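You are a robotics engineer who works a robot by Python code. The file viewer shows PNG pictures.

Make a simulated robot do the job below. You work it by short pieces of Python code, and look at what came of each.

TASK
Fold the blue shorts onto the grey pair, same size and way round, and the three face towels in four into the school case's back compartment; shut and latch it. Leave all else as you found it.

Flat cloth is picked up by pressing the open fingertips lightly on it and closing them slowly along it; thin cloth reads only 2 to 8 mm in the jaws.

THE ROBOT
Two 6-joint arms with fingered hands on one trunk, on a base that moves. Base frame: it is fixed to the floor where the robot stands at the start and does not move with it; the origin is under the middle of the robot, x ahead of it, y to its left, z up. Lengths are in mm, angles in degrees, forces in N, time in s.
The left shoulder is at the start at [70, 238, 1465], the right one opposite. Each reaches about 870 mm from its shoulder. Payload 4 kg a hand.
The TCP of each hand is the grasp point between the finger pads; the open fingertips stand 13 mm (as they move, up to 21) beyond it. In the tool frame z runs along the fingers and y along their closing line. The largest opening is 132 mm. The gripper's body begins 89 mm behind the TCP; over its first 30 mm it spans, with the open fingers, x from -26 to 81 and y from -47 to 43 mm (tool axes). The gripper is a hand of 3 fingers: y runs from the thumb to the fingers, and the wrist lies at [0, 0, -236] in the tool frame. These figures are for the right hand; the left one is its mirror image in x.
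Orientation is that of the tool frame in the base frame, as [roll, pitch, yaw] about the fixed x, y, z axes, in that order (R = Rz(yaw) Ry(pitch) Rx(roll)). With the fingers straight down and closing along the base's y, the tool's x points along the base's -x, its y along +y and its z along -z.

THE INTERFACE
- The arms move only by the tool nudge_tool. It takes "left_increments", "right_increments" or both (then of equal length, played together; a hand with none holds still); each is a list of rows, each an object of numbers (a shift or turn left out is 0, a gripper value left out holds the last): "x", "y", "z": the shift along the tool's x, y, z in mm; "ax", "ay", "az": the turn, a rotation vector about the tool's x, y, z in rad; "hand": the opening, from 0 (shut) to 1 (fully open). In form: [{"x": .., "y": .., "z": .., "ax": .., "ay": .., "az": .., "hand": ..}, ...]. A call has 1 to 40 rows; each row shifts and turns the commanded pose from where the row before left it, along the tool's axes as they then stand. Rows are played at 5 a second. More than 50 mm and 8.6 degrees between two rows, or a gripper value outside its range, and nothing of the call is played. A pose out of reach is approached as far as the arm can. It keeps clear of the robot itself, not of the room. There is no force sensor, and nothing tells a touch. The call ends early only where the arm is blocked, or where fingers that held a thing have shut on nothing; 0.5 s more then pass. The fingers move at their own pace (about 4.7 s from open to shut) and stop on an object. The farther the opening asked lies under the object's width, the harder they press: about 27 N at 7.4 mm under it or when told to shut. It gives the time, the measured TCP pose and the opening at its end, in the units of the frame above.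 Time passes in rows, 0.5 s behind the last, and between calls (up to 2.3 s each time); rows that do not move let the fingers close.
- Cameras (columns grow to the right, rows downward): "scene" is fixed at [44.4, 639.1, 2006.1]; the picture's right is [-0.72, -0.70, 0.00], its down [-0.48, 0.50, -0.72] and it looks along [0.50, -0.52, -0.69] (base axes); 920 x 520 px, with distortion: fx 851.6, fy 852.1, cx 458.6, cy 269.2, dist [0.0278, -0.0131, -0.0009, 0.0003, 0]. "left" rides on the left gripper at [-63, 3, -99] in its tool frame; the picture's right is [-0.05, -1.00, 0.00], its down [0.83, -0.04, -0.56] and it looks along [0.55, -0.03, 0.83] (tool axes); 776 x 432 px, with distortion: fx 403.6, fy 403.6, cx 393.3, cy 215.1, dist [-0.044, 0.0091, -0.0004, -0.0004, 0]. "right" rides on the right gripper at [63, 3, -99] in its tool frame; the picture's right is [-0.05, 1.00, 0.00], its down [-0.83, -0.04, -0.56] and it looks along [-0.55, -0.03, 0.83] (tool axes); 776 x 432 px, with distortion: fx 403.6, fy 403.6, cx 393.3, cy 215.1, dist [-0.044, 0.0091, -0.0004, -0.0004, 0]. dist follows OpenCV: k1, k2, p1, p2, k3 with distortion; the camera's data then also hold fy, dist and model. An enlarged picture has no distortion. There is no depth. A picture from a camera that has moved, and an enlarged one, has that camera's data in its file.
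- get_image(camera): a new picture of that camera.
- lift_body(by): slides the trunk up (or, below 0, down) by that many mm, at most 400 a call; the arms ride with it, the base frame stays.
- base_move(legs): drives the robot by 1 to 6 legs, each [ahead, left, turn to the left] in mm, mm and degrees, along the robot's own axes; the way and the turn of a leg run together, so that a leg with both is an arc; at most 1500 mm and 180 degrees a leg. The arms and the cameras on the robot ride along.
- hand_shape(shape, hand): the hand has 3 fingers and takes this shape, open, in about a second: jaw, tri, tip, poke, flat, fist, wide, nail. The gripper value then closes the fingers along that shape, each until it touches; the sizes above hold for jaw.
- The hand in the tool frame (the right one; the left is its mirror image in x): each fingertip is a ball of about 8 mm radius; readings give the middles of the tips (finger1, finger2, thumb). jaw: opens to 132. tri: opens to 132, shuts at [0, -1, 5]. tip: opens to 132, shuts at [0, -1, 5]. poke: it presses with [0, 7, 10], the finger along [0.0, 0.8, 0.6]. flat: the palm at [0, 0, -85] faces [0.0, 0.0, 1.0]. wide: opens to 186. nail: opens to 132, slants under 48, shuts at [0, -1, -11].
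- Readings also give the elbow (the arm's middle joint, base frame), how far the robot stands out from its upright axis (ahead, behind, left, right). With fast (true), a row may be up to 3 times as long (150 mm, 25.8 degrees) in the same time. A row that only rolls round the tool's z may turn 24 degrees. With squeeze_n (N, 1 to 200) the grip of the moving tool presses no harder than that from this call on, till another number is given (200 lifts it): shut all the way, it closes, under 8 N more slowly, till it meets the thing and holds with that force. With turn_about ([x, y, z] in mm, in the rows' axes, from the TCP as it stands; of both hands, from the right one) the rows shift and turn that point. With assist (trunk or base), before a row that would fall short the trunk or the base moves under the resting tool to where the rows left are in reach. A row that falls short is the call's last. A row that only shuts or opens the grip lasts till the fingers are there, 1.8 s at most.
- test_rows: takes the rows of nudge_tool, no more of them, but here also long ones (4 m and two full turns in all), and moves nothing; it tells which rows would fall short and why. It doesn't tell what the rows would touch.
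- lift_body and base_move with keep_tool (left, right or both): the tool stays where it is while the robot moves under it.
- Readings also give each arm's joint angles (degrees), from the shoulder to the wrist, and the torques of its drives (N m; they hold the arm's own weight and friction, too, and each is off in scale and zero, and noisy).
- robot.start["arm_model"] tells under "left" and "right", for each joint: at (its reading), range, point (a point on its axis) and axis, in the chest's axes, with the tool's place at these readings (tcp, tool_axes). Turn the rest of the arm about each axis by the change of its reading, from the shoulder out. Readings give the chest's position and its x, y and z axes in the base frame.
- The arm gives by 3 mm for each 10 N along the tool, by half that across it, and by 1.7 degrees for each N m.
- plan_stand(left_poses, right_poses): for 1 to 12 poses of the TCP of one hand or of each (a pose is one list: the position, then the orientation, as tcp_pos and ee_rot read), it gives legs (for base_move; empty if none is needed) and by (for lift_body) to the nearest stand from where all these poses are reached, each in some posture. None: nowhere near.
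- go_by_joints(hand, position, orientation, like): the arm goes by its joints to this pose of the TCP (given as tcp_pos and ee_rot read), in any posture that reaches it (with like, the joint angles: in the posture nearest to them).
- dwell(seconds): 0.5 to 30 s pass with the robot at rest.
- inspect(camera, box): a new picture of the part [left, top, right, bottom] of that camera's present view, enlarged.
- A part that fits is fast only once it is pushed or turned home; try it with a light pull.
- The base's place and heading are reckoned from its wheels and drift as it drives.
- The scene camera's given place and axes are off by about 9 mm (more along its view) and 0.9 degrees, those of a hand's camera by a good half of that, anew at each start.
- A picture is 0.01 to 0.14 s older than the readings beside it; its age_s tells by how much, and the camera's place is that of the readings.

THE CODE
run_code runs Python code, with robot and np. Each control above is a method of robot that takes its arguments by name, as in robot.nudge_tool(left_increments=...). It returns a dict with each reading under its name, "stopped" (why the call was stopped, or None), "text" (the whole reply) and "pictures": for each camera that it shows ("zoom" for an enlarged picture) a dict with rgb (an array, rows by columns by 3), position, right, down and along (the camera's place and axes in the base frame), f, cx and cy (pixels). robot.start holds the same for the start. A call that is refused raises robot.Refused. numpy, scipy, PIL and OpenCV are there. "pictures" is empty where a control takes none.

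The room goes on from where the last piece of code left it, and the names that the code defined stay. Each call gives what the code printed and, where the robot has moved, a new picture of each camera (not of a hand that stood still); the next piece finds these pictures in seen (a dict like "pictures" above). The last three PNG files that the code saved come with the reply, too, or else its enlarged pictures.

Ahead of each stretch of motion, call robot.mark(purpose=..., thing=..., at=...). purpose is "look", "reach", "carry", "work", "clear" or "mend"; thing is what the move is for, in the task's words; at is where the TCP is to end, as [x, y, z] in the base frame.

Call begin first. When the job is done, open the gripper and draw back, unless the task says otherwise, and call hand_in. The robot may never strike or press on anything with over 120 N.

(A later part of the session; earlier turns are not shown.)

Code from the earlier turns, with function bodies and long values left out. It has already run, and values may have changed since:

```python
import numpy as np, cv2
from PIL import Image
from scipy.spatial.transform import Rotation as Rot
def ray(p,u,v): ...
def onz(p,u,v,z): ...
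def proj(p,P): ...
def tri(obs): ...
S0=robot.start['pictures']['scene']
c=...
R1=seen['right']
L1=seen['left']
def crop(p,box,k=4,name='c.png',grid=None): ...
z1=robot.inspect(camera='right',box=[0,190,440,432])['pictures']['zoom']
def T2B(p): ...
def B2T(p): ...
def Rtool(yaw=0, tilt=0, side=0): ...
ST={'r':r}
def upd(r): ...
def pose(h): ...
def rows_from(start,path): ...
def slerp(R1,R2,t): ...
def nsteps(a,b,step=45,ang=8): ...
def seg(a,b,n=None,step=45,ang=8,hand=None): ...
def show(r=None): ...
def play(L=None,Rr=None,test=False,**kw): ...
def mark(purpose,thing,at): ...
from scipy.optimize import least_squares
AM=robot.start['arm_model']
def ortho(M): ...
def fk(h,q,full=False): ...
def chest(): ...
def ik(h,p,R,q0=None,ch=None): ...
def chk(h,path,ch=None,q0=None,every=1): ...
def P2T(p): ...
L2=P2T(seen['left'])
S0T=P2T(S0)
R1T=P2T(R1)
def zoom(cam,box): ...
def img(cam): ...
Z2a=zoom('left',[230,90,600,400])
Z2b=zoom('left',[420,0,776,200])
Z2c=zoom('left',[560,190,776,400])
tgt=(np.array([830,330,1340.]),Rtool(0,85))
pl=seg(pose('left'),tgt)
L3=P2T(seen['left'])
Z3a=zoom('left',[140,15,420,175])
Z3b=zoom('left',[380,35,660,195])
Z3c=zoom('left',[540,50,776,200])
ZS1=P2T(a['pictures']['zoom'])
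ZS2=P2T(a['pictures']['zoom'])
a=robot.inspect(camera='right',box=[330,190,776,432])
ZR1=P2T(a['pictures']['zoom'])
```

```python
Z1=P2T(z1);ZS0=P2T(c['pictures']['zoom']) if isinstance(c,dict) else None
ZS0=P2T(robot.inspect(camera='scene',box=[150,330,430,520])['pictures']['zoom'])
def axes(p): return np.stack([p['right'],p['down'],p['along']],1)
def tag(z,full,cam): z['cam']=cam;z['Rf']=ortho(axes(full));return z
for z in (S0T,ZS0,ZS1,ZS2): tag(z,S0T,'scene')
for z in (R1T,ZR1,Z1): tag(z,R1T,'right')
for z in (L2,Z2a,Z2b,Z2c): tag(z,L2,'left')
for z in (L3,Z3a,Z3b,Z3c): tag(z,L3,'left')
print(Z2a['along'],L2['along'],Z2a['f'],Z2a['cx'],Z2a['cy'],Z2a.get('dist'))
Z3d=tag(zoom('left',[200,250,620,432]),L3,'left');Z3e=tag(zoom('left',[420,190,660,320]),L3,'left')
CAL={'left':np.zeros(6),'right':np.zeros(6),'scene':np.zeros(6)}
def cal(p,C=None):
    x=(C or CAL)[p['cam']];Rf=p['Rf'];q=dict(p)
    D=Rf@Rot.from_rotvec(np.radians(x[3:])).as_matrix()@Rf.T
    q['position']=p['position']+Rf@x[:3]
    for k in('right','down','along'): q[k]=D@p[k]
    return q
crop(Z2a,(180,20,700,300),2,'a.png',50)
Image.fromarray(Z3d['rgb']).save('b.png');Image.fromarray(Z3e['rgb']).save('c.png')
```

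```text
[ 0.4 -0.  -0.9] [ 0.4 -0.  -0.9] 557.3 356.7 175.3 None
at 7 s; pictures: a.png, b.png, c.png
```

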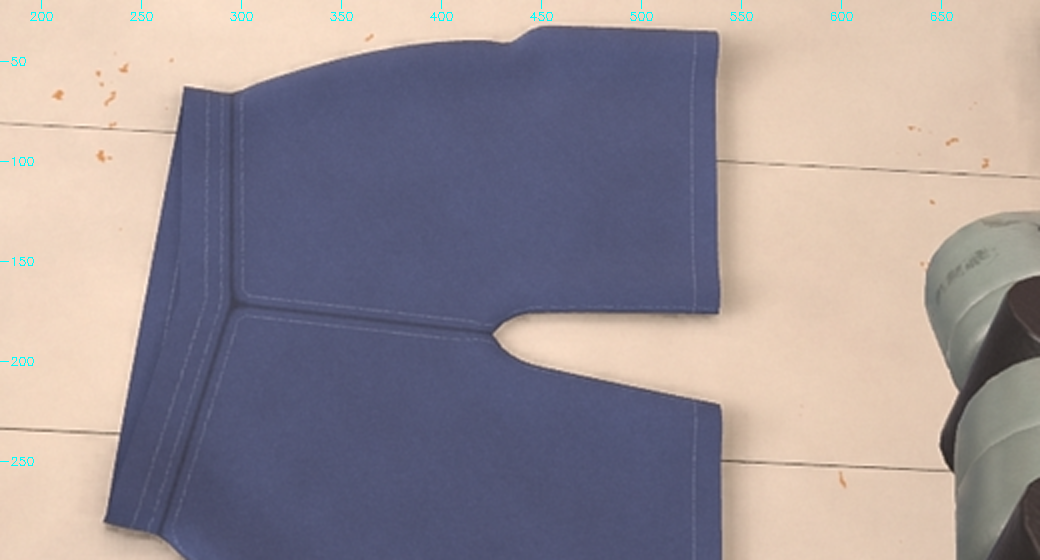

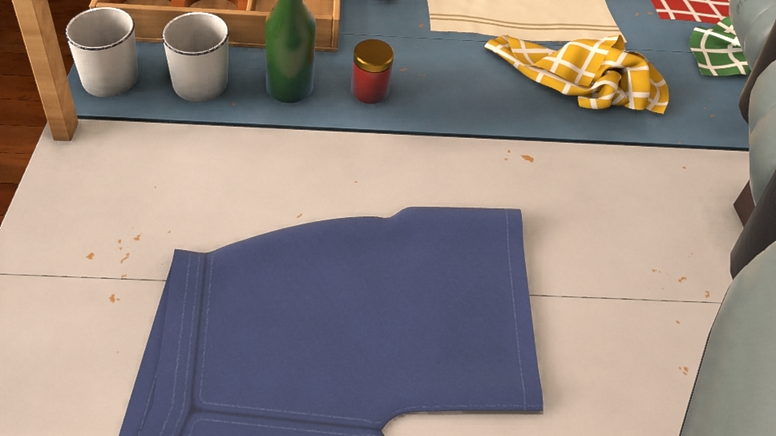

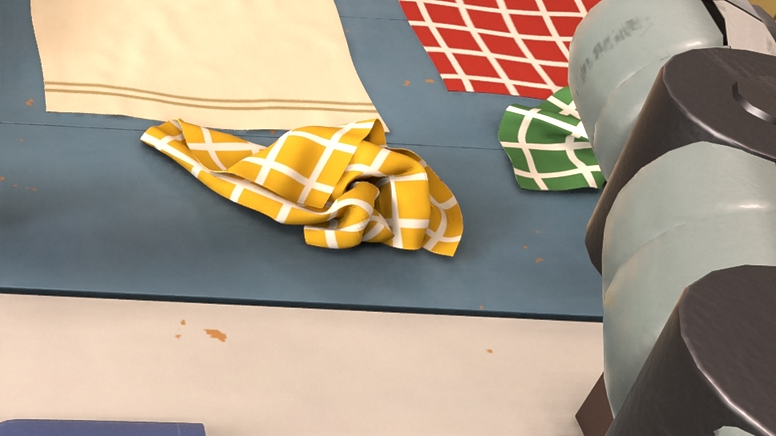

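```python
for z in (Z3d,Z3e): pass
OBS={ # name: (on table?, [(pic,u,v)])
'A':(1,[(ZR1,379,258),(Z2c,306,173),(Z2a,600.5,259.5)]),
'B':(1,[(Z2a,655,90),(Z2b,396,340),(ZS2,211,488),(Z3d,682,280)]),
'C':(1,[(Z2a,672.5,100.5),(Z2b,420,355),(ZS2,267,457),(Z3d,707.5,294),(ZR1,193,431)]),
'D':(1,[(Z2a,645.5,120.5),(Z2b,380,385),(Z3d,678,322),(ZR1,241,409)]),
'E':(1,[(Z2b,377,432),(Z3d,684,371),(ZR1,258,378)]),
'F':(1,[(Z2a,208.5,67),(Z3d,90.5,256)]),
'G':(1,[(Z2a,230,97.5),(Z3d,113,298)]),
'H':(1,[(Z2a,364,38),(Z3d,299,215)]),
'I':(1,[(Z2b,233,193),(Z3e,216,335),(Z3d,528,158)]),
'J':(1,[(Z2b,426,207),(Z3e,489,351)]),
'K':(1,[(Z2c,319,406),(ZR1,356,71)]),
'cnl':(1,[(ZR1,73,87),(ZS0,553,507)]),
'cfl':(1,[(Z2b,484,284),(ZS2,138,273)]),
'cflt':(0,[(Z2b,546,194),(ZS2,78,158)]),
'prot':(0,[(Z2c,680,347),(ZS0,486,418),(ZR1,71,248)]),
'tc':(1,[(Z1,45,62),(ZS0,762,121)]),
'gw':(0,[(Z1,468,371),(ZS0,308,213),(Z2c,719,96)]),
'gh':(0,[(Z1,343,319),(ZS0,432,153)]),
'gh2':(0,[(Z1,307,301),(ZS0,467,141)]),
'purp':(0,[(Z3c,618,395),(ZS1,121,91)]),
'post':(0,[(L3,745,266),(S0T,101,276)]) ,
}
del OBS['post']
def BA(OBS,zt0=830,zfix=None,verbose=True):
    names=list(OBS);cams=['left','right','scene']
    X0=[]
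    for n in names:
        o=OBS[n][1];X0.append(onz(cal(o[0][0]),o[0][1],o[0][2],zt0) if OBS[n][0] else tri([(cal(p),u,v) for p,u,v in o])[0])
    x0=np.r_[np.concatenate([CAL[c] for c in cams]),zt0,np.concatenate(X0)]
    def f(x,det=False):
        C={c:x[6*i:6*i+6] for i,c in enumerate(cams)};res=[];D={}
        for i,n in enumerate(names):
            X=x[19+3*i:22+3*i];D[n]=[]
            for p,u,v in OBS[n][1]:
                e=(proj(cal(p,C),X)[0]-[u,v])/p['f']/0.0015;res+=list(e);D[n].append(round(float(np.linalg.norm(e)),1))
            if OBS[n][0]: res.append((X[2]-x[18])/0.5)
        for c in cams:
            s=(6,.55) if c=='scene' else (3.3,.32)
            res+=list(C[c][:3]/s[0])+list(C[c][3:]/s[1])
        if zfix: res.append((x[18]-zfix)/.5)
        return D if det else np.array(res)
    s=least_squares(f,x0,loss='soft_l1',f_scale=2.)
    x=s.x
    for i,c in enumerate(cams): CAL[c]=x[6*i:6*i+6]
    cov=np.linalg.pinv(s.jac.T@s.jac)
    print('zt %.1f +- %.1f'%(x[18],cov[18,18]**.5),{c:np.round(CAL[c],2).tolist() for c in cams})
    D=f(x,True);PT={n:x[19+3*i:22+3*i] for i,n in enumerate(names)}
    if verbose:
        for n in names: print(n,PT[n],D[n])
    return x[18],PT
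ZT,PT=BA(OBS)
```

```text
zt 803.7 +- 4.5 {'left': [2.99, 0.26, -2.71, 0.02, 0.15, -0.92], 'right': [1.48, -0.23, -5.28, -0.1, 0.35, 0.29], 'scene': [-3.59, -2.26, -7.28, 0.62, -0.44, -0.24]}
A [901.7  77.7 803.8] [0.8, 0.8, 0.5]
B [1123.1  -20.   803.7] [1.1, 1.1, 0.8, 0.4]
C [1109.5  -39.1  803.8] [0.7, 0.0, 1.2, 0.3, 0.5]
D [1079.7   -0.8  803.5] [0.4, 0.3, 0.4, 0.5]
E [1035.5    9.   803.8] [1.2, 0.5, 0.6]
F [1119.   540.1  803.7] [0.3, 0.2]
G [1078.5  508.7  803.7] [0.3, 0.3]
H [1175.4  350.7  803.7] [0.4, 0.4]
I [1264.8  104.7  803.7] [0.4, 0.0, 0.4]
J [1263.   -70.4  803.7] [0.4, 0.4]
K [749.4  41.5 803.6] [53.6, 2.0]
cnl [ 751.4 -107.8  803.7] [0.1, 0.5]
cfl [1186.  -108.7  803.7] [1.6, 11.5]
cflt [1208.  -104.7  891.3] [0.0, 0.1]
prot [ 781.8 -108.6  885.2] [1.0, 0.2, 0.6]
tc [ 717.8 -417.4  803.7] [0.2, 1.1]
gw [ 978.  -260.3  818.9] [0.3, 1.3, 0.4]
gh [ 919.2 -329.2  815.7] [0.2, 0.6]
gh2 [ 901.7 -347.2  814. ] [0.3, 1.2]
purp [1253.9 -236.6 1097.2] [0.2, 0.4]
at 7 s; pictures: none, as the robot has not moved
```

```python
del OBS['K'];del OBS['cfl']
ZT,PT=BA(OBS,804,verbose=False)
def topdown(p,z,ur,vr,k=2,name=None,grid=50,pts=None,polys=None):
    # image: up = +u, left = +v
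    q=cal(p) if 'cam' in p else p
    us=np.arange(ur[1],ur[0],-1/k);vs=np.arange(vr[1],vr[0],-1/k)
    V,U=np.meshgrid(vs,us)
    P=np.stack([U.ravel(),V.ravel(),np.full(U.size,float(z))],1)-q['position']
    x=P@q['right']/(P@q['along']);y=P@q['down']/(P@q['along'])
    if q.get('dist') is not None:
        d=q['dist'];r2=x*x+y*y;s=1+d[0]*r2+d[1]*r2*r2
        x,y=x*s+2*d[2]*x*y+d[3]*(r2+2*x*x),y*s+d[2]*(r2+2*y*y)+2*d[3]*x*y
    mx=(x*q['f']+q['cx']);my=(y*q.get('fy',q['f'])+q['cy']);mx[(P@q['along'])<=0]=-10
    im=cv2.remap(np.ascontiguousarray(p['rgb']),mx.reshape(U.shape).astype('f4'),my.reshape(U.shape).astype('f4'),cv2.INTER_CUBIC)
    raw=im.copy()
    if grid:
        ov=im.copy()
        for u in range(int(np.ceil(ur[0]/grid))*grid,int(ur[1]),grid):
            Y=int(round((ur[1]-u)*k));cv2.line(ov,(0,Y),(im.shape[1],Y),(0,255,255),1);cv2.putText(im,str(u),(2,Y-2),0,.42,(255,0,0),1);cv2.putText(ov,str(u),(2,Y-2),0,.42,(255,0,0),1)
        for v in range(int(np.ceil(vr[0]/grid))*grid,int(vr[1]),grid):
            X=int(round((vr[1]-v)*k));cv2.line(ov,(X,0),(X,im.shape[0]),(0,255,255),1);cv2.putText(im,str(v),(X+2,12),0,.42,(255,0,0),1);cv2.putText(ov,str(v),(X+2,12),0,.42,(255,0,0),1)
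        im=cv2.addWeighted(im,.7,ov,.3,0)
    f=lambda P:(int(round((vr[1]-P[1])*k)),int(round((ur[1]-P[0])*k)))
    for P in pts or []: cv2.circle(im,f(P),4,(255,0,255),1)
    for Q in polys or []: cv2.polylines(im,[np.array([f(P) for P in Q])],True,(255,255,0),1)
    if name: Image.fromarray(im).save(name)
    return raw
topdown(Z2a,ZT+4,(700,1260),(60,560),1.7,'a.png')
topdown(ZS0,ZT+14,(730,1030),(-420,-90),2.7,'b.png')
topdown(Z1,ZT+14,(730,1030),(-420,-90),2.7,'c.png');
```

```text
zt 802.1 +- 4.1 {'left': [2.12, 0.3, -2.86, -0.11, 0.11, -0.91], 'right': [1.63, 0.61, -0.41, -0.11, 0.34, 0.03], 'scene': [-1.64, -1.66, -2.93, 0.56, -0.59, -0.22]}
at 7 s; pictures: a.png, b.png, c.png
```

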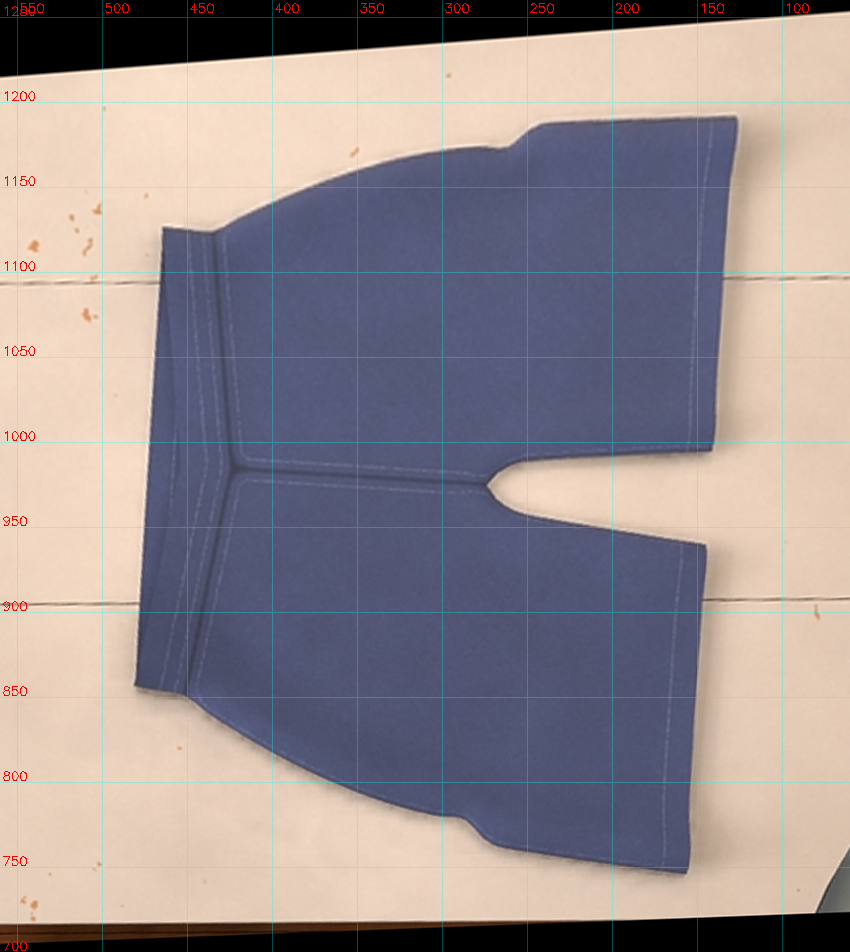

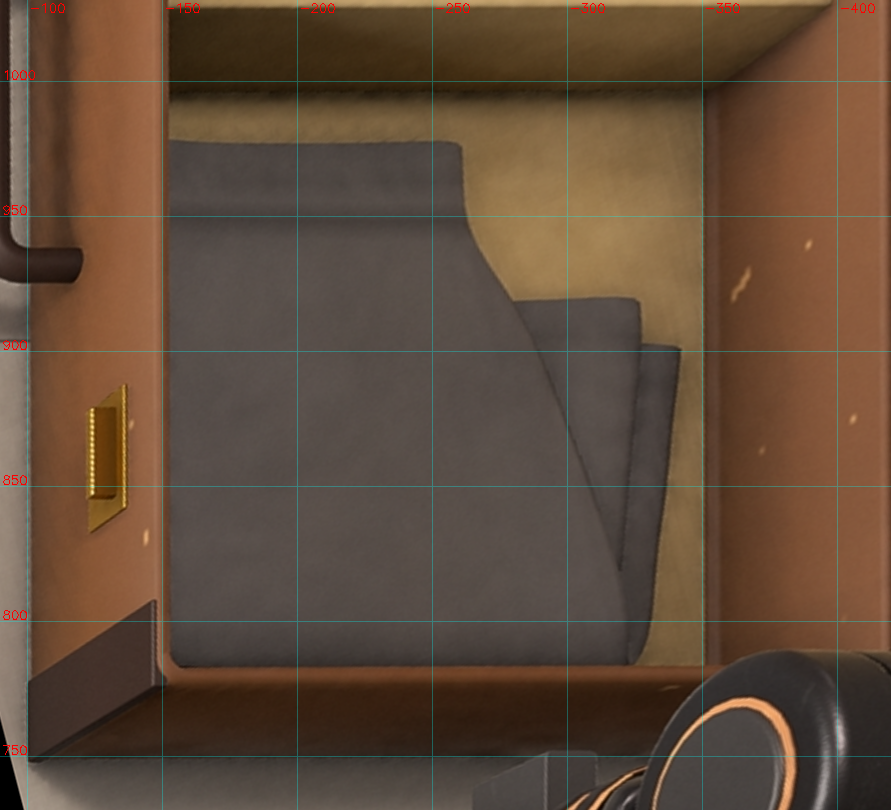

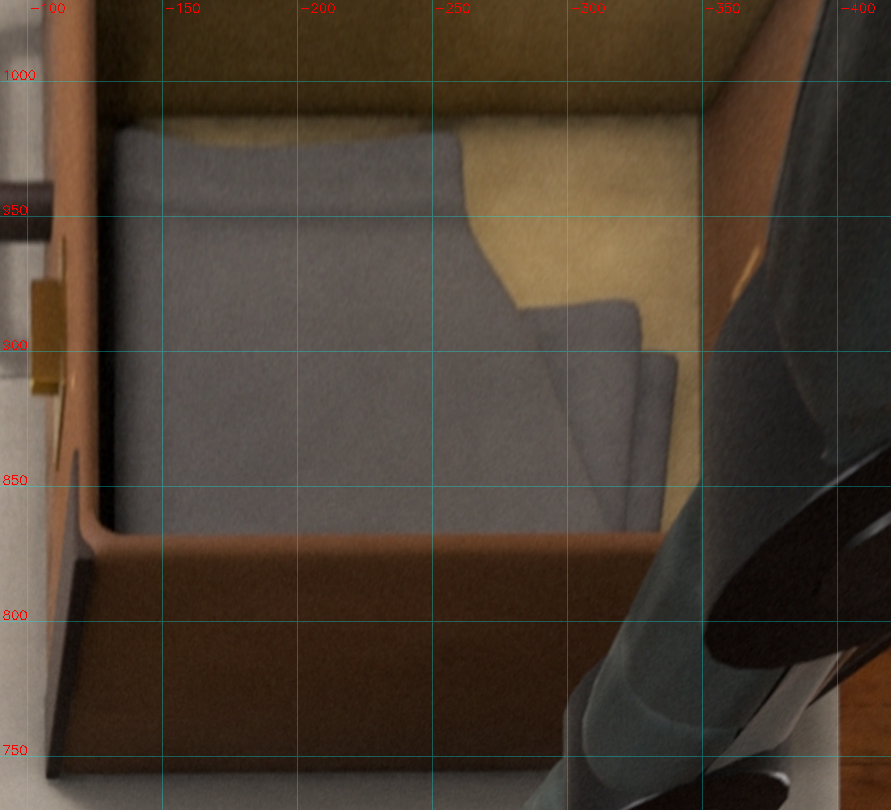

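```python
def onp(p,u,v,ax,val):
    o,r=ray(cal(p),u,v);return o+r*(val-o[ax])/r[ax]
def triC(obs): return tri([(cal(p),u,v) for p,u,v in obs])
print('left post foot',onp(Z3d,54,140,2,ZT),onp(Z3d,71,140,2,ZT),onp(Z3d,77,124,2,ZT))
print('right post foot',onp(ZS1,440,309,2,ZT),onp(ZS1,457,314,2,ZT))
print('table back',onp(Z3d,400,135,2,ZT),onp(ZS1,350,430,2,ZT))
UR=1275
print('rail',[onp(Z3a,*uv,0,UR) for uv in [(135,71),(135,110),(710,111),(710,150)]],[onp(Z3b,*uv,0,UR) for uv in [(650,98),(650,138)]])
print('rail scene',onp(S0T,45,140,0,UR),onp(S0T,45,152,0,UR),onp(S0T,0,175,0,UR),onp(S0T,0,190,0,UR))
print('green',[onp(Z3a,*uv,0,uu) for uv,uu in [((150,68),UR),((663,101),UR),((215,373),UR-15),((628,396),UR-15),((647,332),UR+15)]])
print('orange',[onp(Z3b,*uv,0,uu) for uv,uu in [((108,54),UR),((600,88),UR),((59,346),UR-15),((470,387),UR-15)]])
print('purple',[onp(Z3c,*uv,0,uu) for uv,uu in [((332,66),UR),((191,361),UR-15),((618,395),UR-15),((218,292),UR+15)]])
zr=890
print('rim',[onp(S0T,*uv,2,zr) for uv in [(51,428),(136,315),(374,362),(320,488)]])
print('divider',onp(ZS0,325,42,2,zr-8),onp(ZS0,160,330,2,zr-8),onp(Z2c,700,38,2,zr-8))
print('lid top',onp(S0T,113,182,0,1208),onp(S0T,375,223,0,750),'lid bottom',onp(S0T,135,308,0,1208),onp(S0T,375,356,0,750))
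ZL=tag(P2T(robot.inspect(camera='scene',box=[290,180,400,242])['pictures']['zoom']),S0T,'scene')
ZC=tag(P2T(robot.inspect(camera='scene',box=[220,455,335,520])['pictures']['zoom']),S0T,'scene')
```

```text
left post foot [1254.7  620.3  802.1] [1255.9  602.6  802.1] [1279.   603.3  802.1]
right post foot [1287.8 -383.   802.1] [1277.6 -382.1  802.1]
table back [1288.   246.9  802.1] [1287.2 -300.7  802.1]
rail [array([1275. ,  597.8, 1249.3]), array([1275. ,  602.6, 1230.7]), array([1275. ,  319.2, 1250.1]), array([1275. ,  317.8, 1231.1])] [array([1275. ,   22.3, 1251.2]), array([1275. ,   13.8, 1231.5])]
rail scene [1275.  -386.7 1241. ] [1275.  -377.4 1224.6] [1275.  -280.6 1249.6] [1275.  -269.2 1230.3]
green [array([1275. ,  590.2, 1251.2]), array([1275. ,  342.5, 1253.2]), array([1260. ,  587.7, 1092. ]), array([1260. ,  354.4, 1094. ]), array([1290. ,  345.9, 1119.5])]
orange [array([1275. ,  294.6, 1253.4]), array([1275. ,   49.1, 1254.3]), array([1260. ,  306.6, 1095.5]), array([1260. ,   64.8, 1085.3])]
purple [array([1275. ,   -8.8, 1253.8]), array([1260. ,    3.9, 1096.2]), array([1260. , -242.5, 1091.6]), array([1290. ,  -12.4, 1123.6])]
rim [array([1205. , -101.7,  890. ]), array([1204.5, -360.3,  890. ]), array([ 749.3, -361.5,  890. ]), array([ 747.5, -104.8,  890. ])]
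divider [ 992.8 -345.7  882. ] [ 988.7 -116.6  882. ] [ 997.  -189.5  882. ]
lid top [1208.  -422.5 1145.3] [ 750.  -426.4 1149.3] lid bottom [1208.  -367.8  899.8] [ 750.  -370.2  895.8]
at 7 s; pictures: 029_zoom.png, 030_zoom.png
```

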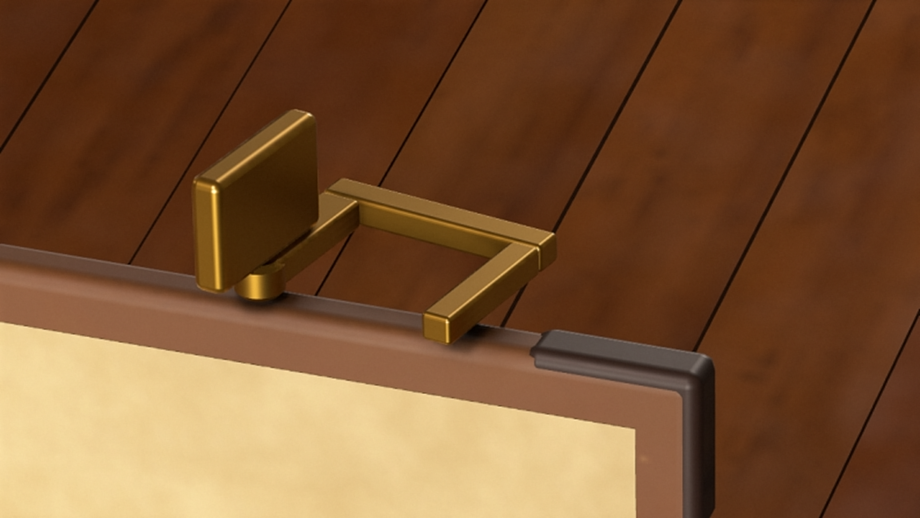

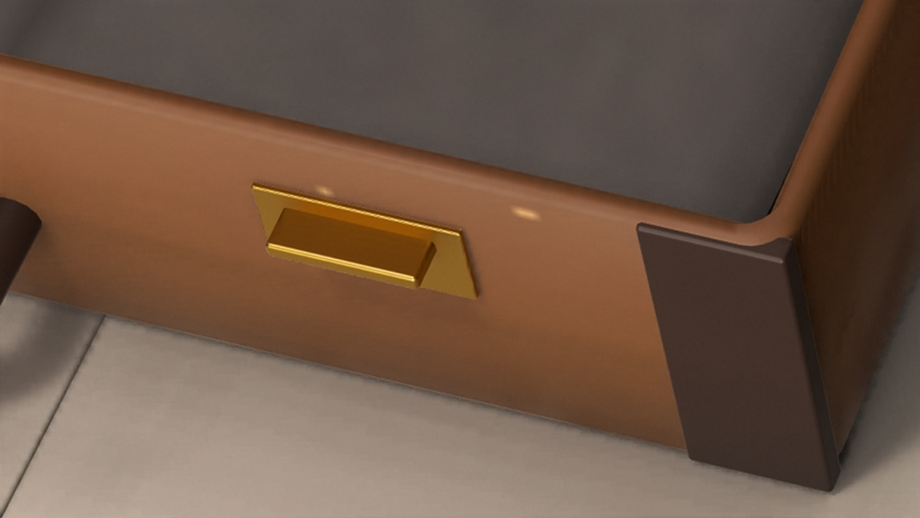

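```python
import time
def fkT(h,q):
    c,C=chest();p,R=fk(h,q);return c+C@p,C@R
def probe(h,q,n=12):
    q0=np.array(ST['r'][h+'_joint angles']);q=np.array(q,float)
    path=[fkT(h,q0+(q-q0)*i/n) for i in range(1,n+1)]
    t=robot.test_rows(**{h+'_increments':rows_from(pose(h),path)})
    return t
t0=time.time()
t=probe('left',[20,-20,0,90,-10,-90,90]);print({k:v for k,v in t.items() if k!='pictures'},time.time()-t0)
for q1 in (-30,-10,10,25,40,55,70):
    out=[]
    for q2 in (-22,-18,-14,-11,-8,-5):
        t=probe('left',[q1,q2,0,80,-10,-70,90],6)
        out.append((q2,'ok' if 'every row' in t['text'] else ('body' if 'body' in t['text'] else t['text'][:80])))
    print(q1,out)
```

```text
{'stopped': None, 'text': "left hand would fall short: row 7, 8, 9, 10, 11, 12 (row 7: the arm would meet the robot's body; short by 15.0 mm and 3.0 degrees; no clear posture reaches the last pose from here; it does with the base -100.0 mm ahead and 0.0 to the left; it does with the tool turned by [-12.0, -7.0, -5.0] degrees about the base axes; with assist the robot looks for a place from which the rows are in reach)\nleft fingertips at the last pose, as now bent (base frame): [[505.0, 577.0, 1042.0], [485.0, 566.0, 1034.0], [561.0, 440.0, 1063.0]]", 'left hand would fall short': "row 7, 8, 9, 10, 11, 12 (row 7: the arm would meet the robot's body; short by 15.0 mm and 3.0 degrees; no clear posture reaches the last pose from here; it does with the base -100.0 mm ahead and 0.0 to the left; it does with the tool turned by [-12.0, -7.0, -5.0] degrees about the base axes; with assist the robot looks for a place from which the rows are in reach)", 'left fingertips at the last pose, as now bent (base frame)': [[505.0, 577.0, 1042.0], [485.0, 566.0, 1034.0], [561.0, 440.0, 1063.0]]} 0.18859577178955078
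-30 [(-22, 'body'), (-18, 'body'), (-14, 'body'), (-11, 'body'), (-8, 'ok'), (-5, 'ok')]
-10 [(-22, 'body'), (-18, 'body'), (-14, 'body'), (-11, 'ok'), (-8, 'ok'), (-5, 'ok')]
10 [(-22, 'body'), (-18, 'body'), (-14, 'body'), (-11, 'ok'), (-8, 'ok'), (-5, 'ok')]
25 [(-22, 'body'), (-18, 'body'), (-14, 'body'), (-11, 'ok'), (-8, 'ok'), (-5, 'ok')]
40 [(-22, 'body'), (-18, 'ok'), (-14, 'ok'), (-11, 'ok'), (-8, 'ok'), (-5, 'ok')]
55 [(-22, 'ok'), (-18, 'ok'), (-14, 'ok'), (-11, 'ok'), (-8, 'ok'), (-5, 'ok')]
70 [(-22, 'ok'), (-18, 'ok'), (-14, 'ok'), (-11, 'ok'), (-8, 'ok'), (-5, 'ok')]
at 7 s; pictures: scene
```

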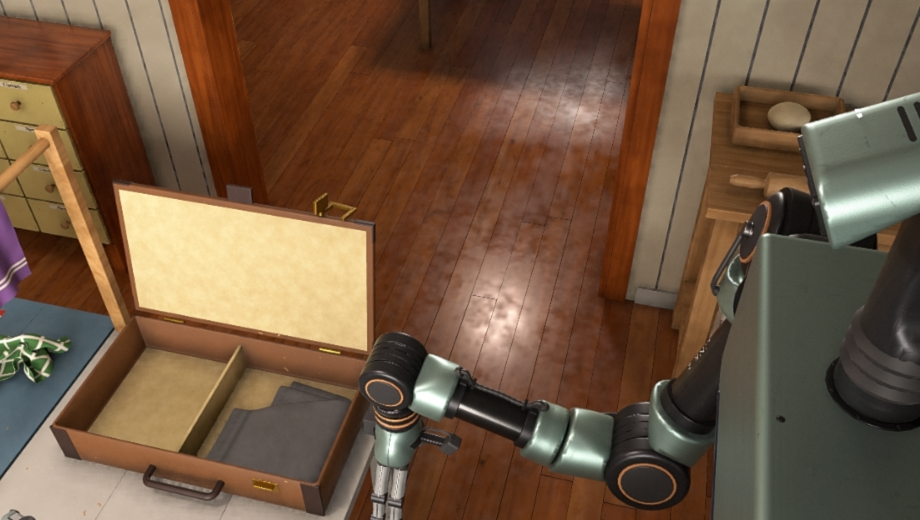

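```python
def lim2(q1): return np.interp(q1,[-30,-10,25,40,55],[-8.5,-11,-11.5,-18,-22.5])
def margin(h,q):
    rg=np.array(AM[h]['range'])
    m=[q[1]-lim2(q[0]),(q[3]-12)/2,(142-q[3])/2,(114-abs(q[5]))/2,(162-abs(q[4]))/2,(171-abs(q[6]))/2,(q[0]+50)/2]
    return min(m)
def feas(h,poses,ch,q0):
    q=np.array(q0,float);ms=[];qs=[]
    for p,R in poses:
        q,e=ik(h,p,R,q,ch);ms.append(margin(h,q)-e);qs.append(q.copy())
    return min(ms),qs
QN=[20,-5,0,80,0,-90,0]
res=[]
for su in (380,430,480,530):
  for dz in (0,-100,-200,-280):
    for sd in (6,12):
      for sv in (305,320):
        ch=[su+3,sv,1464+dz,0]
        mL,qL=feas('left',[([872,460,812],Rtool(-90,0,-sd)),([990,455,940],Rtool(-90,10,-15)),([1110,446,822],Rtool(-90,0,-10))],ch,QN)
        mR,qR=feas('right',[([765,178,812],Rtool(-90,0,sd)),([968,162,1020],Rtool(-90,15,15)),([1172,148,822],Rtool(-90,5,10))],ch,QN)
        res.append((min(mL,mR),mL,mR,su,sv,dz,sd,qL,qR))
res.sort(key=lambda x:-x[0])
for x in res[:8]: print(np.round(x[:7],1))
print(np.array(res[0][7]),np.array(res[0][8]))
print('cabinet',onp(L2,68,65,2,0),onp(L2,0,230,2,0))
print('base corners',[B2T(onz(L1,u,v,z))-[123,100,0] for u,v,z in [(378,97,100),(535,107,100),(369,270,330),(520,270,330),(410,235,330),(493,237,330),(460,125,330),(460,96,150)]])
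```

```text
[  -8.1   -0.5   -8.1  530.   320.  -100.    12. ]
[ -10.9    2.9  -10.9  530.   305.  -100.    12. ]
[ -14.2   -6.1  -14.2  530.   320.  -100.     6. ]
[ -24.7   -2.8  -24.7  530.   305.  -100.     6. ]
[ -33.3   -5.1  -33.3  480.   320.  -100.    12. ]
[ -33.3   -5.1  -33.3  480.   320.  -100.     6. ]
[ -34.    -3.9  -34.   480.   305.  -100.    12. ]
[ -34.    -3.9  -34.   480.   305.  -100.     6. ]
[[ -13.6  -11.     0.   107.5    1.3  -94.4   -2.5]
 [   4.2  -10.7    0.   112.1    4.3 -106.2    2.8]
 [  33.5   -7.4    0.    50.2    3.8  -83.4    3.7]] [[ -33.6  -14.7    0.   121.2   -0.4  -88.5   -8.1]
 [   3.1   -7.4    0.   128.2    8.3 -115.     6. ]
 [  48.1   -2.3    0.    25.     8.9  -68.1   -0.9]]
cabinet [1907.3 1755.7    0. ] [1155.9 1752.2    0. ]
base corners [array([237.2, 200.5, 100. ]), array([ 233. , -193.5,  100. ]), array([-123.5,  205.1,  330. ]), array([-105.6, -170.2,  330. ]), array([-10.8, 111.4, 330. ]), array([ -7.1, -83.4, 330. ]), array([261.9,  32.5, 330. ]), array([265.1,   7.9, 150. ])]
at 7 s; pictures: none, as the robot has not moved
```

```python
res=[]
for su in (300,330,360):
  for dz in (-50,-100,-150,-200):
    for sd in (3,6):
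      for sv in (305,320,335):
        ch=[su+3,sv,1464+dz,0];ch2=[su+3+215,sv-5,1464+dz,0]
        mL,qL=feas('left',[([872,460,900],Rtool(-90,0,-sd)),([872,460,812],Rtool(-90,0,-sd)),([885,459,900],Rtool(-90,0,-12))],ch,QN)
        mR,qR=feas('right',[([765,178,900],Rtool(-90,0,12)),([765,178,812],Rtool(-90,0,sd)),([860,170,930],Rtool(-90,0,12))],ch,QN)
        mL2,qL2=feas('left',[([1110,446,822],Rtool(-90,0,-10))],ch2,QN)
        mR2,qR2=feas('right',[([1172,148,822],Rtool(-90,0,10))],ch2,QN)
        res.append((min(mL,mR,mL2,mR2),mL,mR,mL2,mR2,su,sv,dz,sd,qL+qL2,qR+qR2))
res.sort(key=lambda x:-x[0])
for x in res[:10]: print(np.round(x[:9],1))
print(np.array(res[0][9]),np.array(res[0][10]))
```

```text
[  -0.6    1.3   -0.6    6.2    1.1  330.   320.  -100.     6. ]
[  -0.7   -0.7    1.8    4.7    2.2  330.   335.  -100.     6. ]
[ -0.9  -0.9   2.3   2.8   0.1 360.  335.  -50.    6. ]
[ -1.    1.1  -0.    4.3  -1.  360.  320.  -50.    6. ]
[ -1.9  -0.6  -1.9   4.3  -1.  360.  320.  -50.    3. ]
[  -2.    -0.    -2.     3.4   14.   360.   320.  -100.     6. ]
[  -2.2   -2.2    0.7    1.7   15.5  360.   335.  -100.     6. ]
[ -2.3   3.2  -2.3   5.9  -1.7 360.  305.  -50.    6. ]
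[  -2.3   -2.3   -0.2    4.7    2.2  330.   335.  -100.     3. ]
[ -2.6  -2.6   0.4   2.8   0.1 360.  335.  -50.    3. ]
[[  24.6  -10.2    0.    78.5   -3.4 -103.1    3.5]
 [  24.5   -8.6    0.    62.8   -1.8  -87.4    3.6]
 [  26.8   -6.6    0.    75.     6.2 -101.4    4.2]
 [  29.5   -7.3    0.    56.7    3.7  -86.     3.3]] [[   5.1   -9.9    0.   104.6    2.3 -109.7    1.7]
 [   3.3  -11.8    0.    90.8   -5.8  -94.2    0.3]
 [  23.1   -6.     0.    86.3    6.9 -109.1    4.6]
 [  53.8   -2.7    0.    14.1    9.1  -68.    -1.3]]
at 7 s; pictures: none, as the robot has not moved
```

```python
def yawT():
    c,C=chest();return np.degrees(np.arctan2(C[1,0],C[0,0]))
def baseT():
    x,y,h=ST['r']['robot x, y, heading'];return np.r_[B2T([x,y,0])[:2],h-30]
def drive(u,v,hd=0,**kw):
    b=baseT();th=np.radians(hd-b[2]);d=Rot.from_euler('z',-b[2],degrees=True).apply([u-b[0],v-b[1],0])[:2]
    if abs(th)>1e-3:
        V=np.array([[np.sin(th),-(1-np.cos(th))],[1-np.cos(th),np.sin(th)]])/th;d=np.linalg.solve(V,d)
    r=upd(robot.base_move(legs=[[float(d[0]),float(d[1]),float(np.degrees(th))]],**kw));show();print('baseT',baseT());return r
def lift(by,**kw):
    r=upd(robot.lift_body(by=float(by),**kw));show();return r
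def img(cam):
    p=P2T(robot.get_image(camera=cam)['pictures'][cam]);return tag(p,p,cam)
def zoom(cam,box):
    p=P2T(robot.inspect(camera=cam,box=box)['pictures']['zoom']);return tag(p,p,cam)
def sn(cam):
    p=P2T(seen[cam]);return tag(p,p,cam)
b=baseT();print(b)
sh=np.array([340-b[0],328-b[1],-90])
tL=(np.array([872,462,900.])-sh,Rtool(-90,0,-8));tR=(np.array([770,176,900.])-sh,Rtool(-90,0,10))
n=max(nsteps(pose('left'),tL),nsteps(pose('right'),tR))
pl=seg(pose('left'),tL,n,hand=0.36);pr=seg(pose('right'),tR,n,hand=0.36)
print(n);t=play(pl,pr,test=True)
if 'every row' in t['text'] and 'short' not in t['text']:
    mark('reach','blue shorts',[872,462,900])
    play(pl,pr);print(ST['r']['left_fingertips'],ST['r']['right_fingertips'])
    drive(340,328,0);lift(-90)
    print(ST['r']['left_fingertips'],ST['r']['right_fingertips'])
```

```text
[120.6 101.1   0. ]
15
every row is in reach
left fingertips at the last pose, as now bent (base frame): [[520.0, 557.0, 987.0], [508.0, 577.0, 983.0], [385.0, 492.0, 986.0]]
right fingertips at the last pose, as now bent (base frame): [[559.0, 279.0, 988.0], [571.0, 258.0, 984.0], [436.0, 194.0, 987.0]]
["left joints allow a turn about the tool's z of: [170.0, -160.0]", "right joints allow a turn about the tool's z of: [170.0, -170.0]"]
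t 10.9 stopped None base [53.9, 147.9, 30.0] T [ 123.3   99.2 1464.1]
left [654.  233.8 989.9] z [0.0, -0.14, -0.99] y [1.0, 0.0, 0.0] w 46.8 q [22.1, -10.0, 0.0, 80.8, -1.3, -102.3, 3.6]
right [550.5 -51.3 991.3] z [0.0, 0.17, -0.98] y [1.0, 0.02, 0.0] w 46.2 q [3.6, -10.1, 0.0, 105.4, 0.0, -108.9, -0.5]
[[-11.7, 32.0, 5.3], [11.4, 31.3, 4.9], [0.4, -33.2, 5.1]] [[12.2, 30.8, 4.5], [-11.6, 31.4, 5.2], [-0.7, -31.5, 4.0]]
t 13.7 stopped None base [134.8, 451.4, 29.5] T [ 344.6  322.4 1464.1]
left [875.5 454.9 989.7] z [0.0, -0.14, -0.99] y [1.0, -0.0, 0.0] w 46.8 q [22.0, -10.0, 0.0, 80.9, -1.3, -102.3, 3.6]
right [770.7 169.5 990.4] z [0.0, 0.17, -0.98] y [1.0, 0.01, 0.0] w 46.2 q [3.6, -10.0, 0.0, 105.3, 0.0, -108.8, -0.5]
baseT [342.4 323.5  -0.5]
t 15.3 stopped None base [134.8, 451.4, 29.5] T [ 343.7  322.1 1374.1]
left [875.6 454.2 900.9] z [0.0, -0.14, -0.99] y [1.0, -0.0, 0.0] w 46.8 q [22.2, -10.0, 0.0, 80.9, -1.3, -102.4, 3.7]
right [770.7 169.5 901.7] z [0.0, 0.17, -0.98] y [1.0, 0.01, 0.0] w 46.2 q [3.7, -10.1, 0.0, 105.4, 0.0, -108.9, -0.5]
[[-11.7, 32.0, 5.3], [11.4, 31.3, 4.9], [0.4, -33.2, 5.1]] [[12.2, 30.8, 4.5], [-11.6, 31.4, 5.2], [-0.7, -31.5, 4.0]]
at 15 s; pictures: scene, right, left
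```

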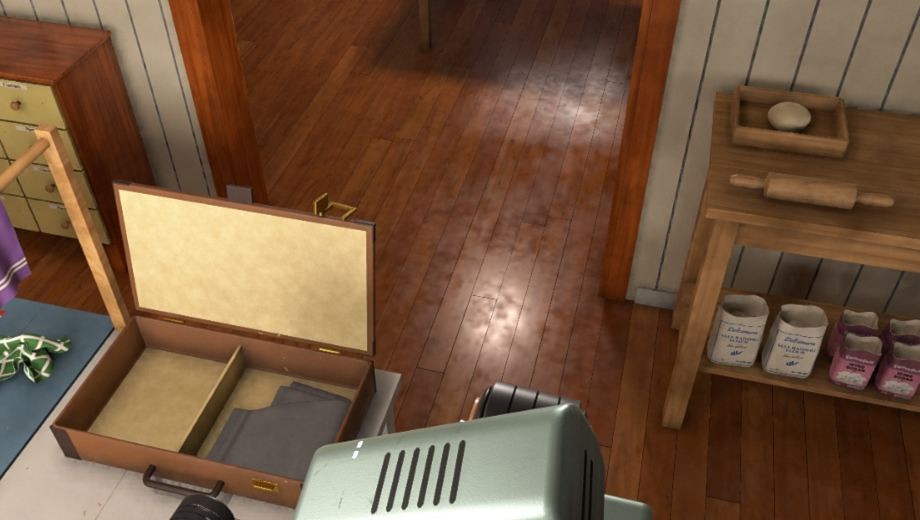

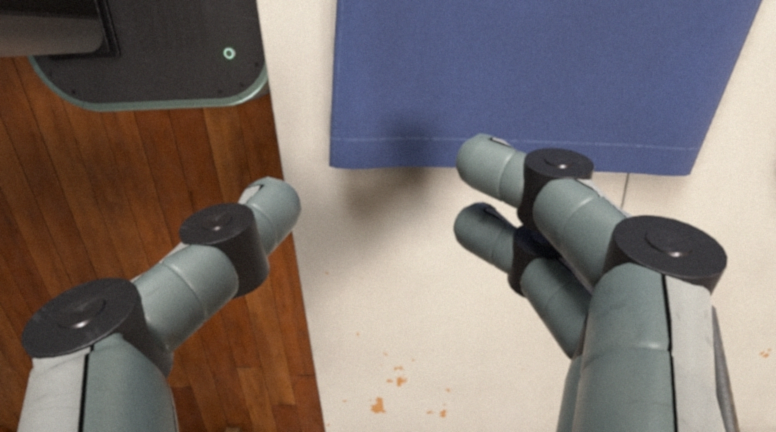

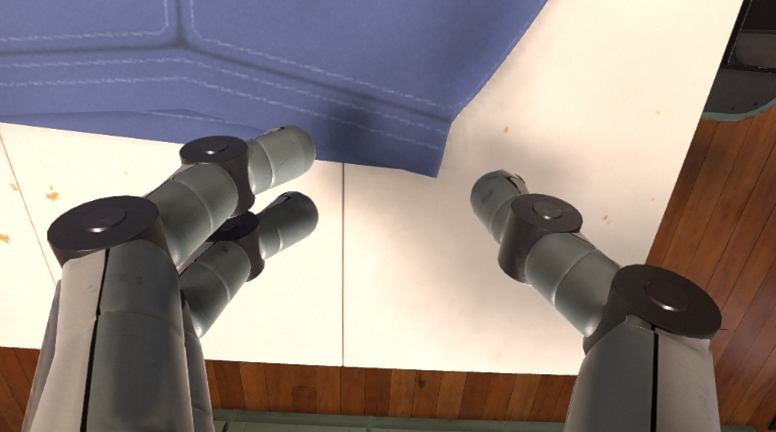

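```python
R4=sn('right');L4=sn('left');R4['ep']=2;L4['ep']=2
DR={1:np.zeros(3),2:np.zeros(3)};EPC={1:np.array([120.,100]),2:np.array([342.,323])}
def drift(ep,D=None):
    d=(D or DR)[ep];Rz=Rot.from_euler('z',d[2],degrees=True).as_matrix();c=np.r_[EPC[ep],0]
    return Rz,c+np.r_[d[:2],0]-Rz@c     # map = Rz@odo + t
def cal(p,C=None,D=None,odo=False):
    x=(C or CAL)[p['cam']];Rf=p['Rf'];q=dict(p)
    M=Rf@Rot.from_rotvec(np.radians(x[3:])).as_matrix()@Rf.T
    pos=p['position']+Rf@x[:3]
    if p['cam']!='scene' and not odo:
        Rz,t=drift(p.get('ep',1),D);pos=Rz@pos+t;M=Rz@M
    q['position']=pos
    for k in('right','down','along'): q[k]=M@p[k]
    return q
def blob(p,u,v,r=6):
    a=p['rgb'].astype(float);u0,v0=int(round(u)),int(round(v))
    y0,x0=max(0,v0-r),max(0,u0-r);w=a[y0:v0+r+1,x0:u0+r+1];s=(w[...,0]-w[...,2])/(w.sum(2)+1);s=s-np.median(s);s=np.clip(s-.35*s.max(),0,None)
    Y,X=np.mgrid[:s.shape[0],:s.shape[1]]
    return p,x0+(X*s).sum()/s.sum(),y0+(Y*s).sum()/s.sum()
OBS['A'][1].append(blob(R4,765,353))
OBS['M']=(1,[blob(ZR1,227,92,18),blob(R4,377,406,12)])
OBS['N']=(1,[blob(ZR1,205,159,9),blob(R4,443,413,6)])
OBS['O']=(1,[blob(ZR1,268,114,9),blob(R4,400,381,7)])
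OBS['G'][1].append(blob(L4,52,193,9))
OBS['P']=(1,[blob(Z2a,253,318,4),blob(L4,506,129,5)])
OBS['Q']=(1,[blob(Z2a,197,386,4),blob(L4,605,219,5)])
OBS['hn']=(0,[(Z2a,545.5,406.5),(R4,330.5,167)])
OBS['hni']=(0,[(Z2a,540,222),(R4,691,174.5)])
OBS['wn']=(0,[(Z2a,232,281),(L4,437,177)])
OBS['wc']=(0,[(Z2a,297,171),(L4,180,41)])
def BA(OBS,zt0=802,zfix=None,verbose=True):
    names=list(OBS);cams=['left','right','scene'];eps=[e for e in DR if e!=1]
    X0=[]
    for n in names:
        o=OBS[n][1];X0.append(onz(cal(o[0][0]),o[0][1],o[0][2],zt0) if OBS[n][0] else tri([(cal(p),u,v) for p,u,v in o])[0])
    k=19+3*len(eps)
    x0=np.r_[np.concatenate([CAL[c] for c in cams]),zt0,np.concatenate([DR[e] for e in eps]),np.concatenate(X0)]
    def f(x,det=False):
        C={c:x[6*i:6*i+6] for i,c in enumerate(cams)};Dd={1:np.zeros(3)};Dd.update({e:x[19+3*i:22+3*i] for i,e in enumerate(eps)});res=[];D={};cache={}
        for i,n in enumerate(names):
            X=x[k+3*i:k+3+3*i];D[n]=[]
            for p,u,v in OBS[n][1]:
                if id(p) not in cache: cache[id(p)]=cal(p,C,Dd)
                e=(proj(cache[id(p)],X)[0]-[u,v])/p['f']/0.002;res+=list(e);D[n].append(round(float(np.linalg.norm(e)),1))
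            if OBS[n][0]: res.append((X[2]-x[18])/0.5)
        for c in cams:
            s=(6,.55) if c=='scene' else (3.3,.32)
            res+=list(C[c][:3]/s[0])+list(C[c][3:]/s[1])
        for e in eps: res+=list(Dd[e]/[15,15,1.5])
        if zfix: res.append((x[18]-zfix)/.5)
        return D if det else np.array(res)
    s=least_squares(f,x0,loss='soft_l1',f_scale=2.,max_nfev=25)
    x=s.x
    for i,c in enumerate(cams): CAL[c]=x[6*i:6*i+6]
    for i,e in enumerate(eps): DR[e]=x[19+3*i:22+3*i]
    cov=np.linalg.pinv(s.jac.T@s.jac)
    print('zt %.1f +- %.1f'%(x[18],cov[18,18]**.5),{c:np.round(CAL[c],2).tolist() for c in cams},{e:np.round(DR[e],2).tolist() for e in eps})
    D=f(x,True);PT={n:x[k+3*i:k+3+3*i] for i,n in enumerate(names)}
    if verbose:
        for n in names: print(n,PT[n],D[n])
    return x[18],PT
ZT,PT=BA(OBS)
def tips(h):
    p,R=pose(h);return np.array([p+R@np.array(t) for t in ST['r'][h+'_fingertips']])
print(proj(cal(L4,odo=True),tips('left')),proj(cal(R4,odo=True),tips('right')))
za=zoom('left',[100,30,500,230]);zb=zoom('right',[230,100,530,270])
```

```text
zt 797.0 +- 2.2 {'left': [1.31, 1.91, -3.22, 0.32, 0.14, -1.07], 'right': [0.88, -2.21, 4.4, -0.59, -0.16, -0.22], 'scene': [-0.41, -1.69, -6.46, 0.68, -0.69, -0.11]} {2: [10.62, -1.0, 0.27]}
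A [909.6  73.4 797.4] [4.1, 2.9, 3.0, 215.5]
B [1131.1  -23.5  797. ] [0.8, 0.8, 0.4, 0.2]
C [1117.2  -42.5  797.2] [0.5, 0.2, 0.6, 0.5, 1.0]
D [1086.6   -3.8  797. ] [0.3, 0.2, 0.3, 0.3]
E [1041.8    6.   797.1] [0.8, 0.4, 0.4]
F [1125.   544.3  797. ] [0.3, 0.3]
G [1083.4  512.7  797. ] [0.1, 0.9, 0.3]
H [1182.9  352.6  797. ] [0.2, 0.2]
I [1274.8  103.1  797. ] [0.3, 0.0, 0.3]
J [1273.6  -74.8  797. ] [0.2, 0.2]
cnl [ 757.1 -111.7  797. ] [0.1, 0.5]
cflt [1216.  -108.1  887.3] [0.1, 0.2]
prot [ 784.3 -111.1  880.9] [1.0, 0.8, 0.7]
tc [ 726.4 -425.1  797. ] [0.1, 0.5]
gw [ 982.7 -262.7  816.5] [0.3, 0.5, 0.3]
gh [ 925.  -332.1  813.2] [0.1, 0.5]
gh2 [ 907.2 -349.8  811.8] [0.2, 0.8]
purp [1258.8 -238.2 1097.8] [0.1, 0.2]
M [763.9 -31.2 796.9] [1.1, 1.1]
N [811.5 -40.  796.8] [1.5, 1.4]
O [780.4  -6.5 796.8] [1.3, 1.2]
P [823.6 455.3 797. ] [0.6, 0.2]
Q [753.9 502.9 797. ] [0.8, 0.3]
hn [749.9 156.3 813.6] [0.7, 0.3]
hni [948.  139.7 791.8] [0.5, 0.2]
wn [858.9 480.8 808.9] [0.4, 0.1]
wc [988.1 422.1 806.9] [0.5, 0.1]
[[280.7 147.3]
 [288.6 214. ]
 [493.2 197. ]] [[504.8 157.9]
 [498.1 227.6]
 [285.  208.3]]
at 15 s; pictures: 080_zoom.png, 081_zoom.png
```

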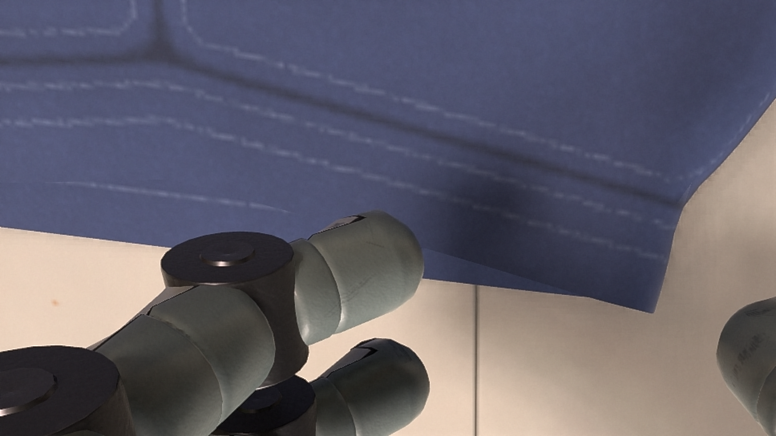

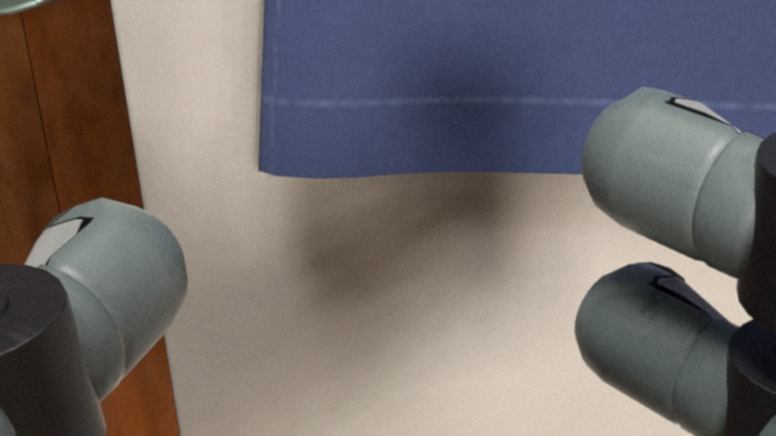

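```python
OBS['A'][1].pop();OBS['E'][1].append(blob(R4,765,353))
TIPOBS=[(L4,tips('left'),np.array([[290,149],[294,215.5],[497,196]])),(R4,tips('right'),np.array([[482,159],[478,227],[274,206]]))]
import inspect as _i
def BA(OBS,zt0=802,zfix=None,verbose=True):
    names=list(OBS);cams=['left','right','scene'];eps=[e for e in DR if e!=1]
    X0=[]
    for n in names:
        o=OBS[n][1];X0.append(onz(cal(o[0][0]),o[0][1],o[0][2],zt0) if OBS[n][0] else tri([(cal(p),u,v) for p,u,v in o])[0])
    k=19+3*len(eps)
    x0=np.r_[np.concatenate([CAL[c] for c in cams]),zt0,np.concatenate([DR[e] for e in eps]),np.concatenate(X0)]
    def f(x,det=False):
        C={c:x[6*i:6*i+6] for i,c in enumerate(cams)};Dd={1:np.zeros(3)};Dd.update({e:x[19+3*i:22+3*i] for i,e in enumerate(eps)});res=[];D={};cache={}
        for i,n in enumerate(names):
            X=x[k+3*i:k+3+3*i];D[n]=[]
            for p,u,v in OBS[n][1]:
                if id(p) not in cache: cache[id(p)]=cal(p,C,Dd)
                e=(proj(cache[id(p)],X)[0]-[u,v])/p['f']/0.002;res+=list(e);D[n].append(round(float(np.linalg.norm(e)),1))
            if OBS[n][0]: res.append((X[2]-x[18])/0.5)
        for p,X,uv in TIPOBS: res+=list(((proj(cal(p,C,odo=True),X)-uv)/4).ravel())
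        for c in cams:
            s=(6,.55) if c=='scene' else (3.3,.32)
            res+=list(C[c][:3]/s[0])+list(C[c][3:]/s[1])
        for e in eps: res+=list(Dd[e]/[15,15,1.5])
        if zfix: res.append((x[18]-zfix)/.5)
        return D if det else np.array(res)
    s=least_squares(f,x0,loss='soft_l1',f_scale=2.,max_nfev=25)
    x=s.x
    for i,c in enumerate(cams): CAL[c]=x[6*i:6*i+6]
    for i,e in enumerate(eps): DR[e]=x[19+3*i:22+3*i]
    cov=np.linalg.pinv(s.jac.T@s.jac)
    print('zt %.1f +- %.1f'%(x[18],cov[18,18]**.5),{c:np.round(CAL[c],2).tolist() for c in cams},{e:np.round(DR[e],2).tolist() for e in eps})
    D=f(x,True);PT={n:x[k+3*i:k+3+3*i] for i,n in enumerate(names)}
    if verbose:
        for n in names: print(n,PT[n],D[n])
    return x[18],PT
ZT,PT=BA(OBS)
print(proj(cal(L4,odo=True),tips('left')),proj(cal(R4,odo=True),tips('right')))
def odo(p):
    q=cal(p,odo=True);q.pop('cam');return q
topdown(odo(L4),ZT+4,(800,1000),(380,540),4,'a.png',grid=20);topdown(odo(R4),ZT+4,(700,960),(100,260),3.3,'b.png',grid=20);
```

```text
zt 799.4 +- 1.5 {'left': [-0.41, 0.61, -3.43, -0.24, 0.03, -0.92], 'right': [4.9, -0.45, -0.56, 0.04, 0.17, -0.08], 'scene': [-1.59, -1.0, -3.52, 0.5, -0.59, -0.31]} {2: [3.08, 2.22, 0.2]}
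A [900.   79.9 799.5] [0.3, 0.2, 0.2]
B [1121.6  -16.8  799.4] [0.7, 0.9, 0.5, 0.5]
C [1107.9  -35.9  799.5] [0.4, 0.1, 0.4, 0.2, 0.5]
D [1077.9    2.3  799.3] [0.3, 0.3, 0.3, 0.5]
E [1033.7   11.7  799.5] [0.8, 0.6, 0.5, 0.4]
F [1117.2  545.8  799.4] [0.1, 0.1]
G [1076.5  514.5  799.4] [0.2, 0.3, 0.2]
H [1173.7  355.4  799.4] [0.3, 0.3]
I [1263.1  108.9  799.4] [0.2, 0.1, 0.3]
J [1261.2  -66.6  799.4] [0.4, 0.4]
cnl [ 753.1 -105.5  799.5] [0.2, 0.8]
cflt [1207.5 -102.1  886.7] [0.2, 0.5]
prot [ 779.5 -105.1  884.3] [0.2, 0.4, 0.2]
tc [ 721.7 -417.1  799.4] [0.1, 0.5]
gw [ 975.  -254.8  818.2] [0.2, 0.3, 0.3]
gh [ 918.8 -324.1  814.4] [0.1, 0.4]
gh2 [ 901.  -341.7  813.1] [0.2, 0.8]
purp [1254.1 -233.8 1093.1] [0.1, 0.2]
M [761.1 -25.3 799.3] [0.2, 0.2]
N [808.5 -34.3 799.3] [0.2, 0.3]
O [777.6  -0.7 799.4] [0.1, 0.1]
P [818.8 458.5 799.4] [0.3, 0.1]
Q [749.8 506.1 799.4] [0.4, 0.2]
hn [745.  156.9 803.9] [0.3, 0.1]
hni [937.1 148.6 808.2] [0.1, 0.0]
wn [853.9 483.2 812.1] [0.5, 0.2]
wc [985.4 425.5 800.8] [0.3, 0.1]
[[287.1 148.2]
 [294.8 214.5]
 [499.2 197.1]] [[483.1 158.2]
 [479.2 225.6]
 [273.8 207.2]]
at 15 s; pictures: a.png, b.png
```

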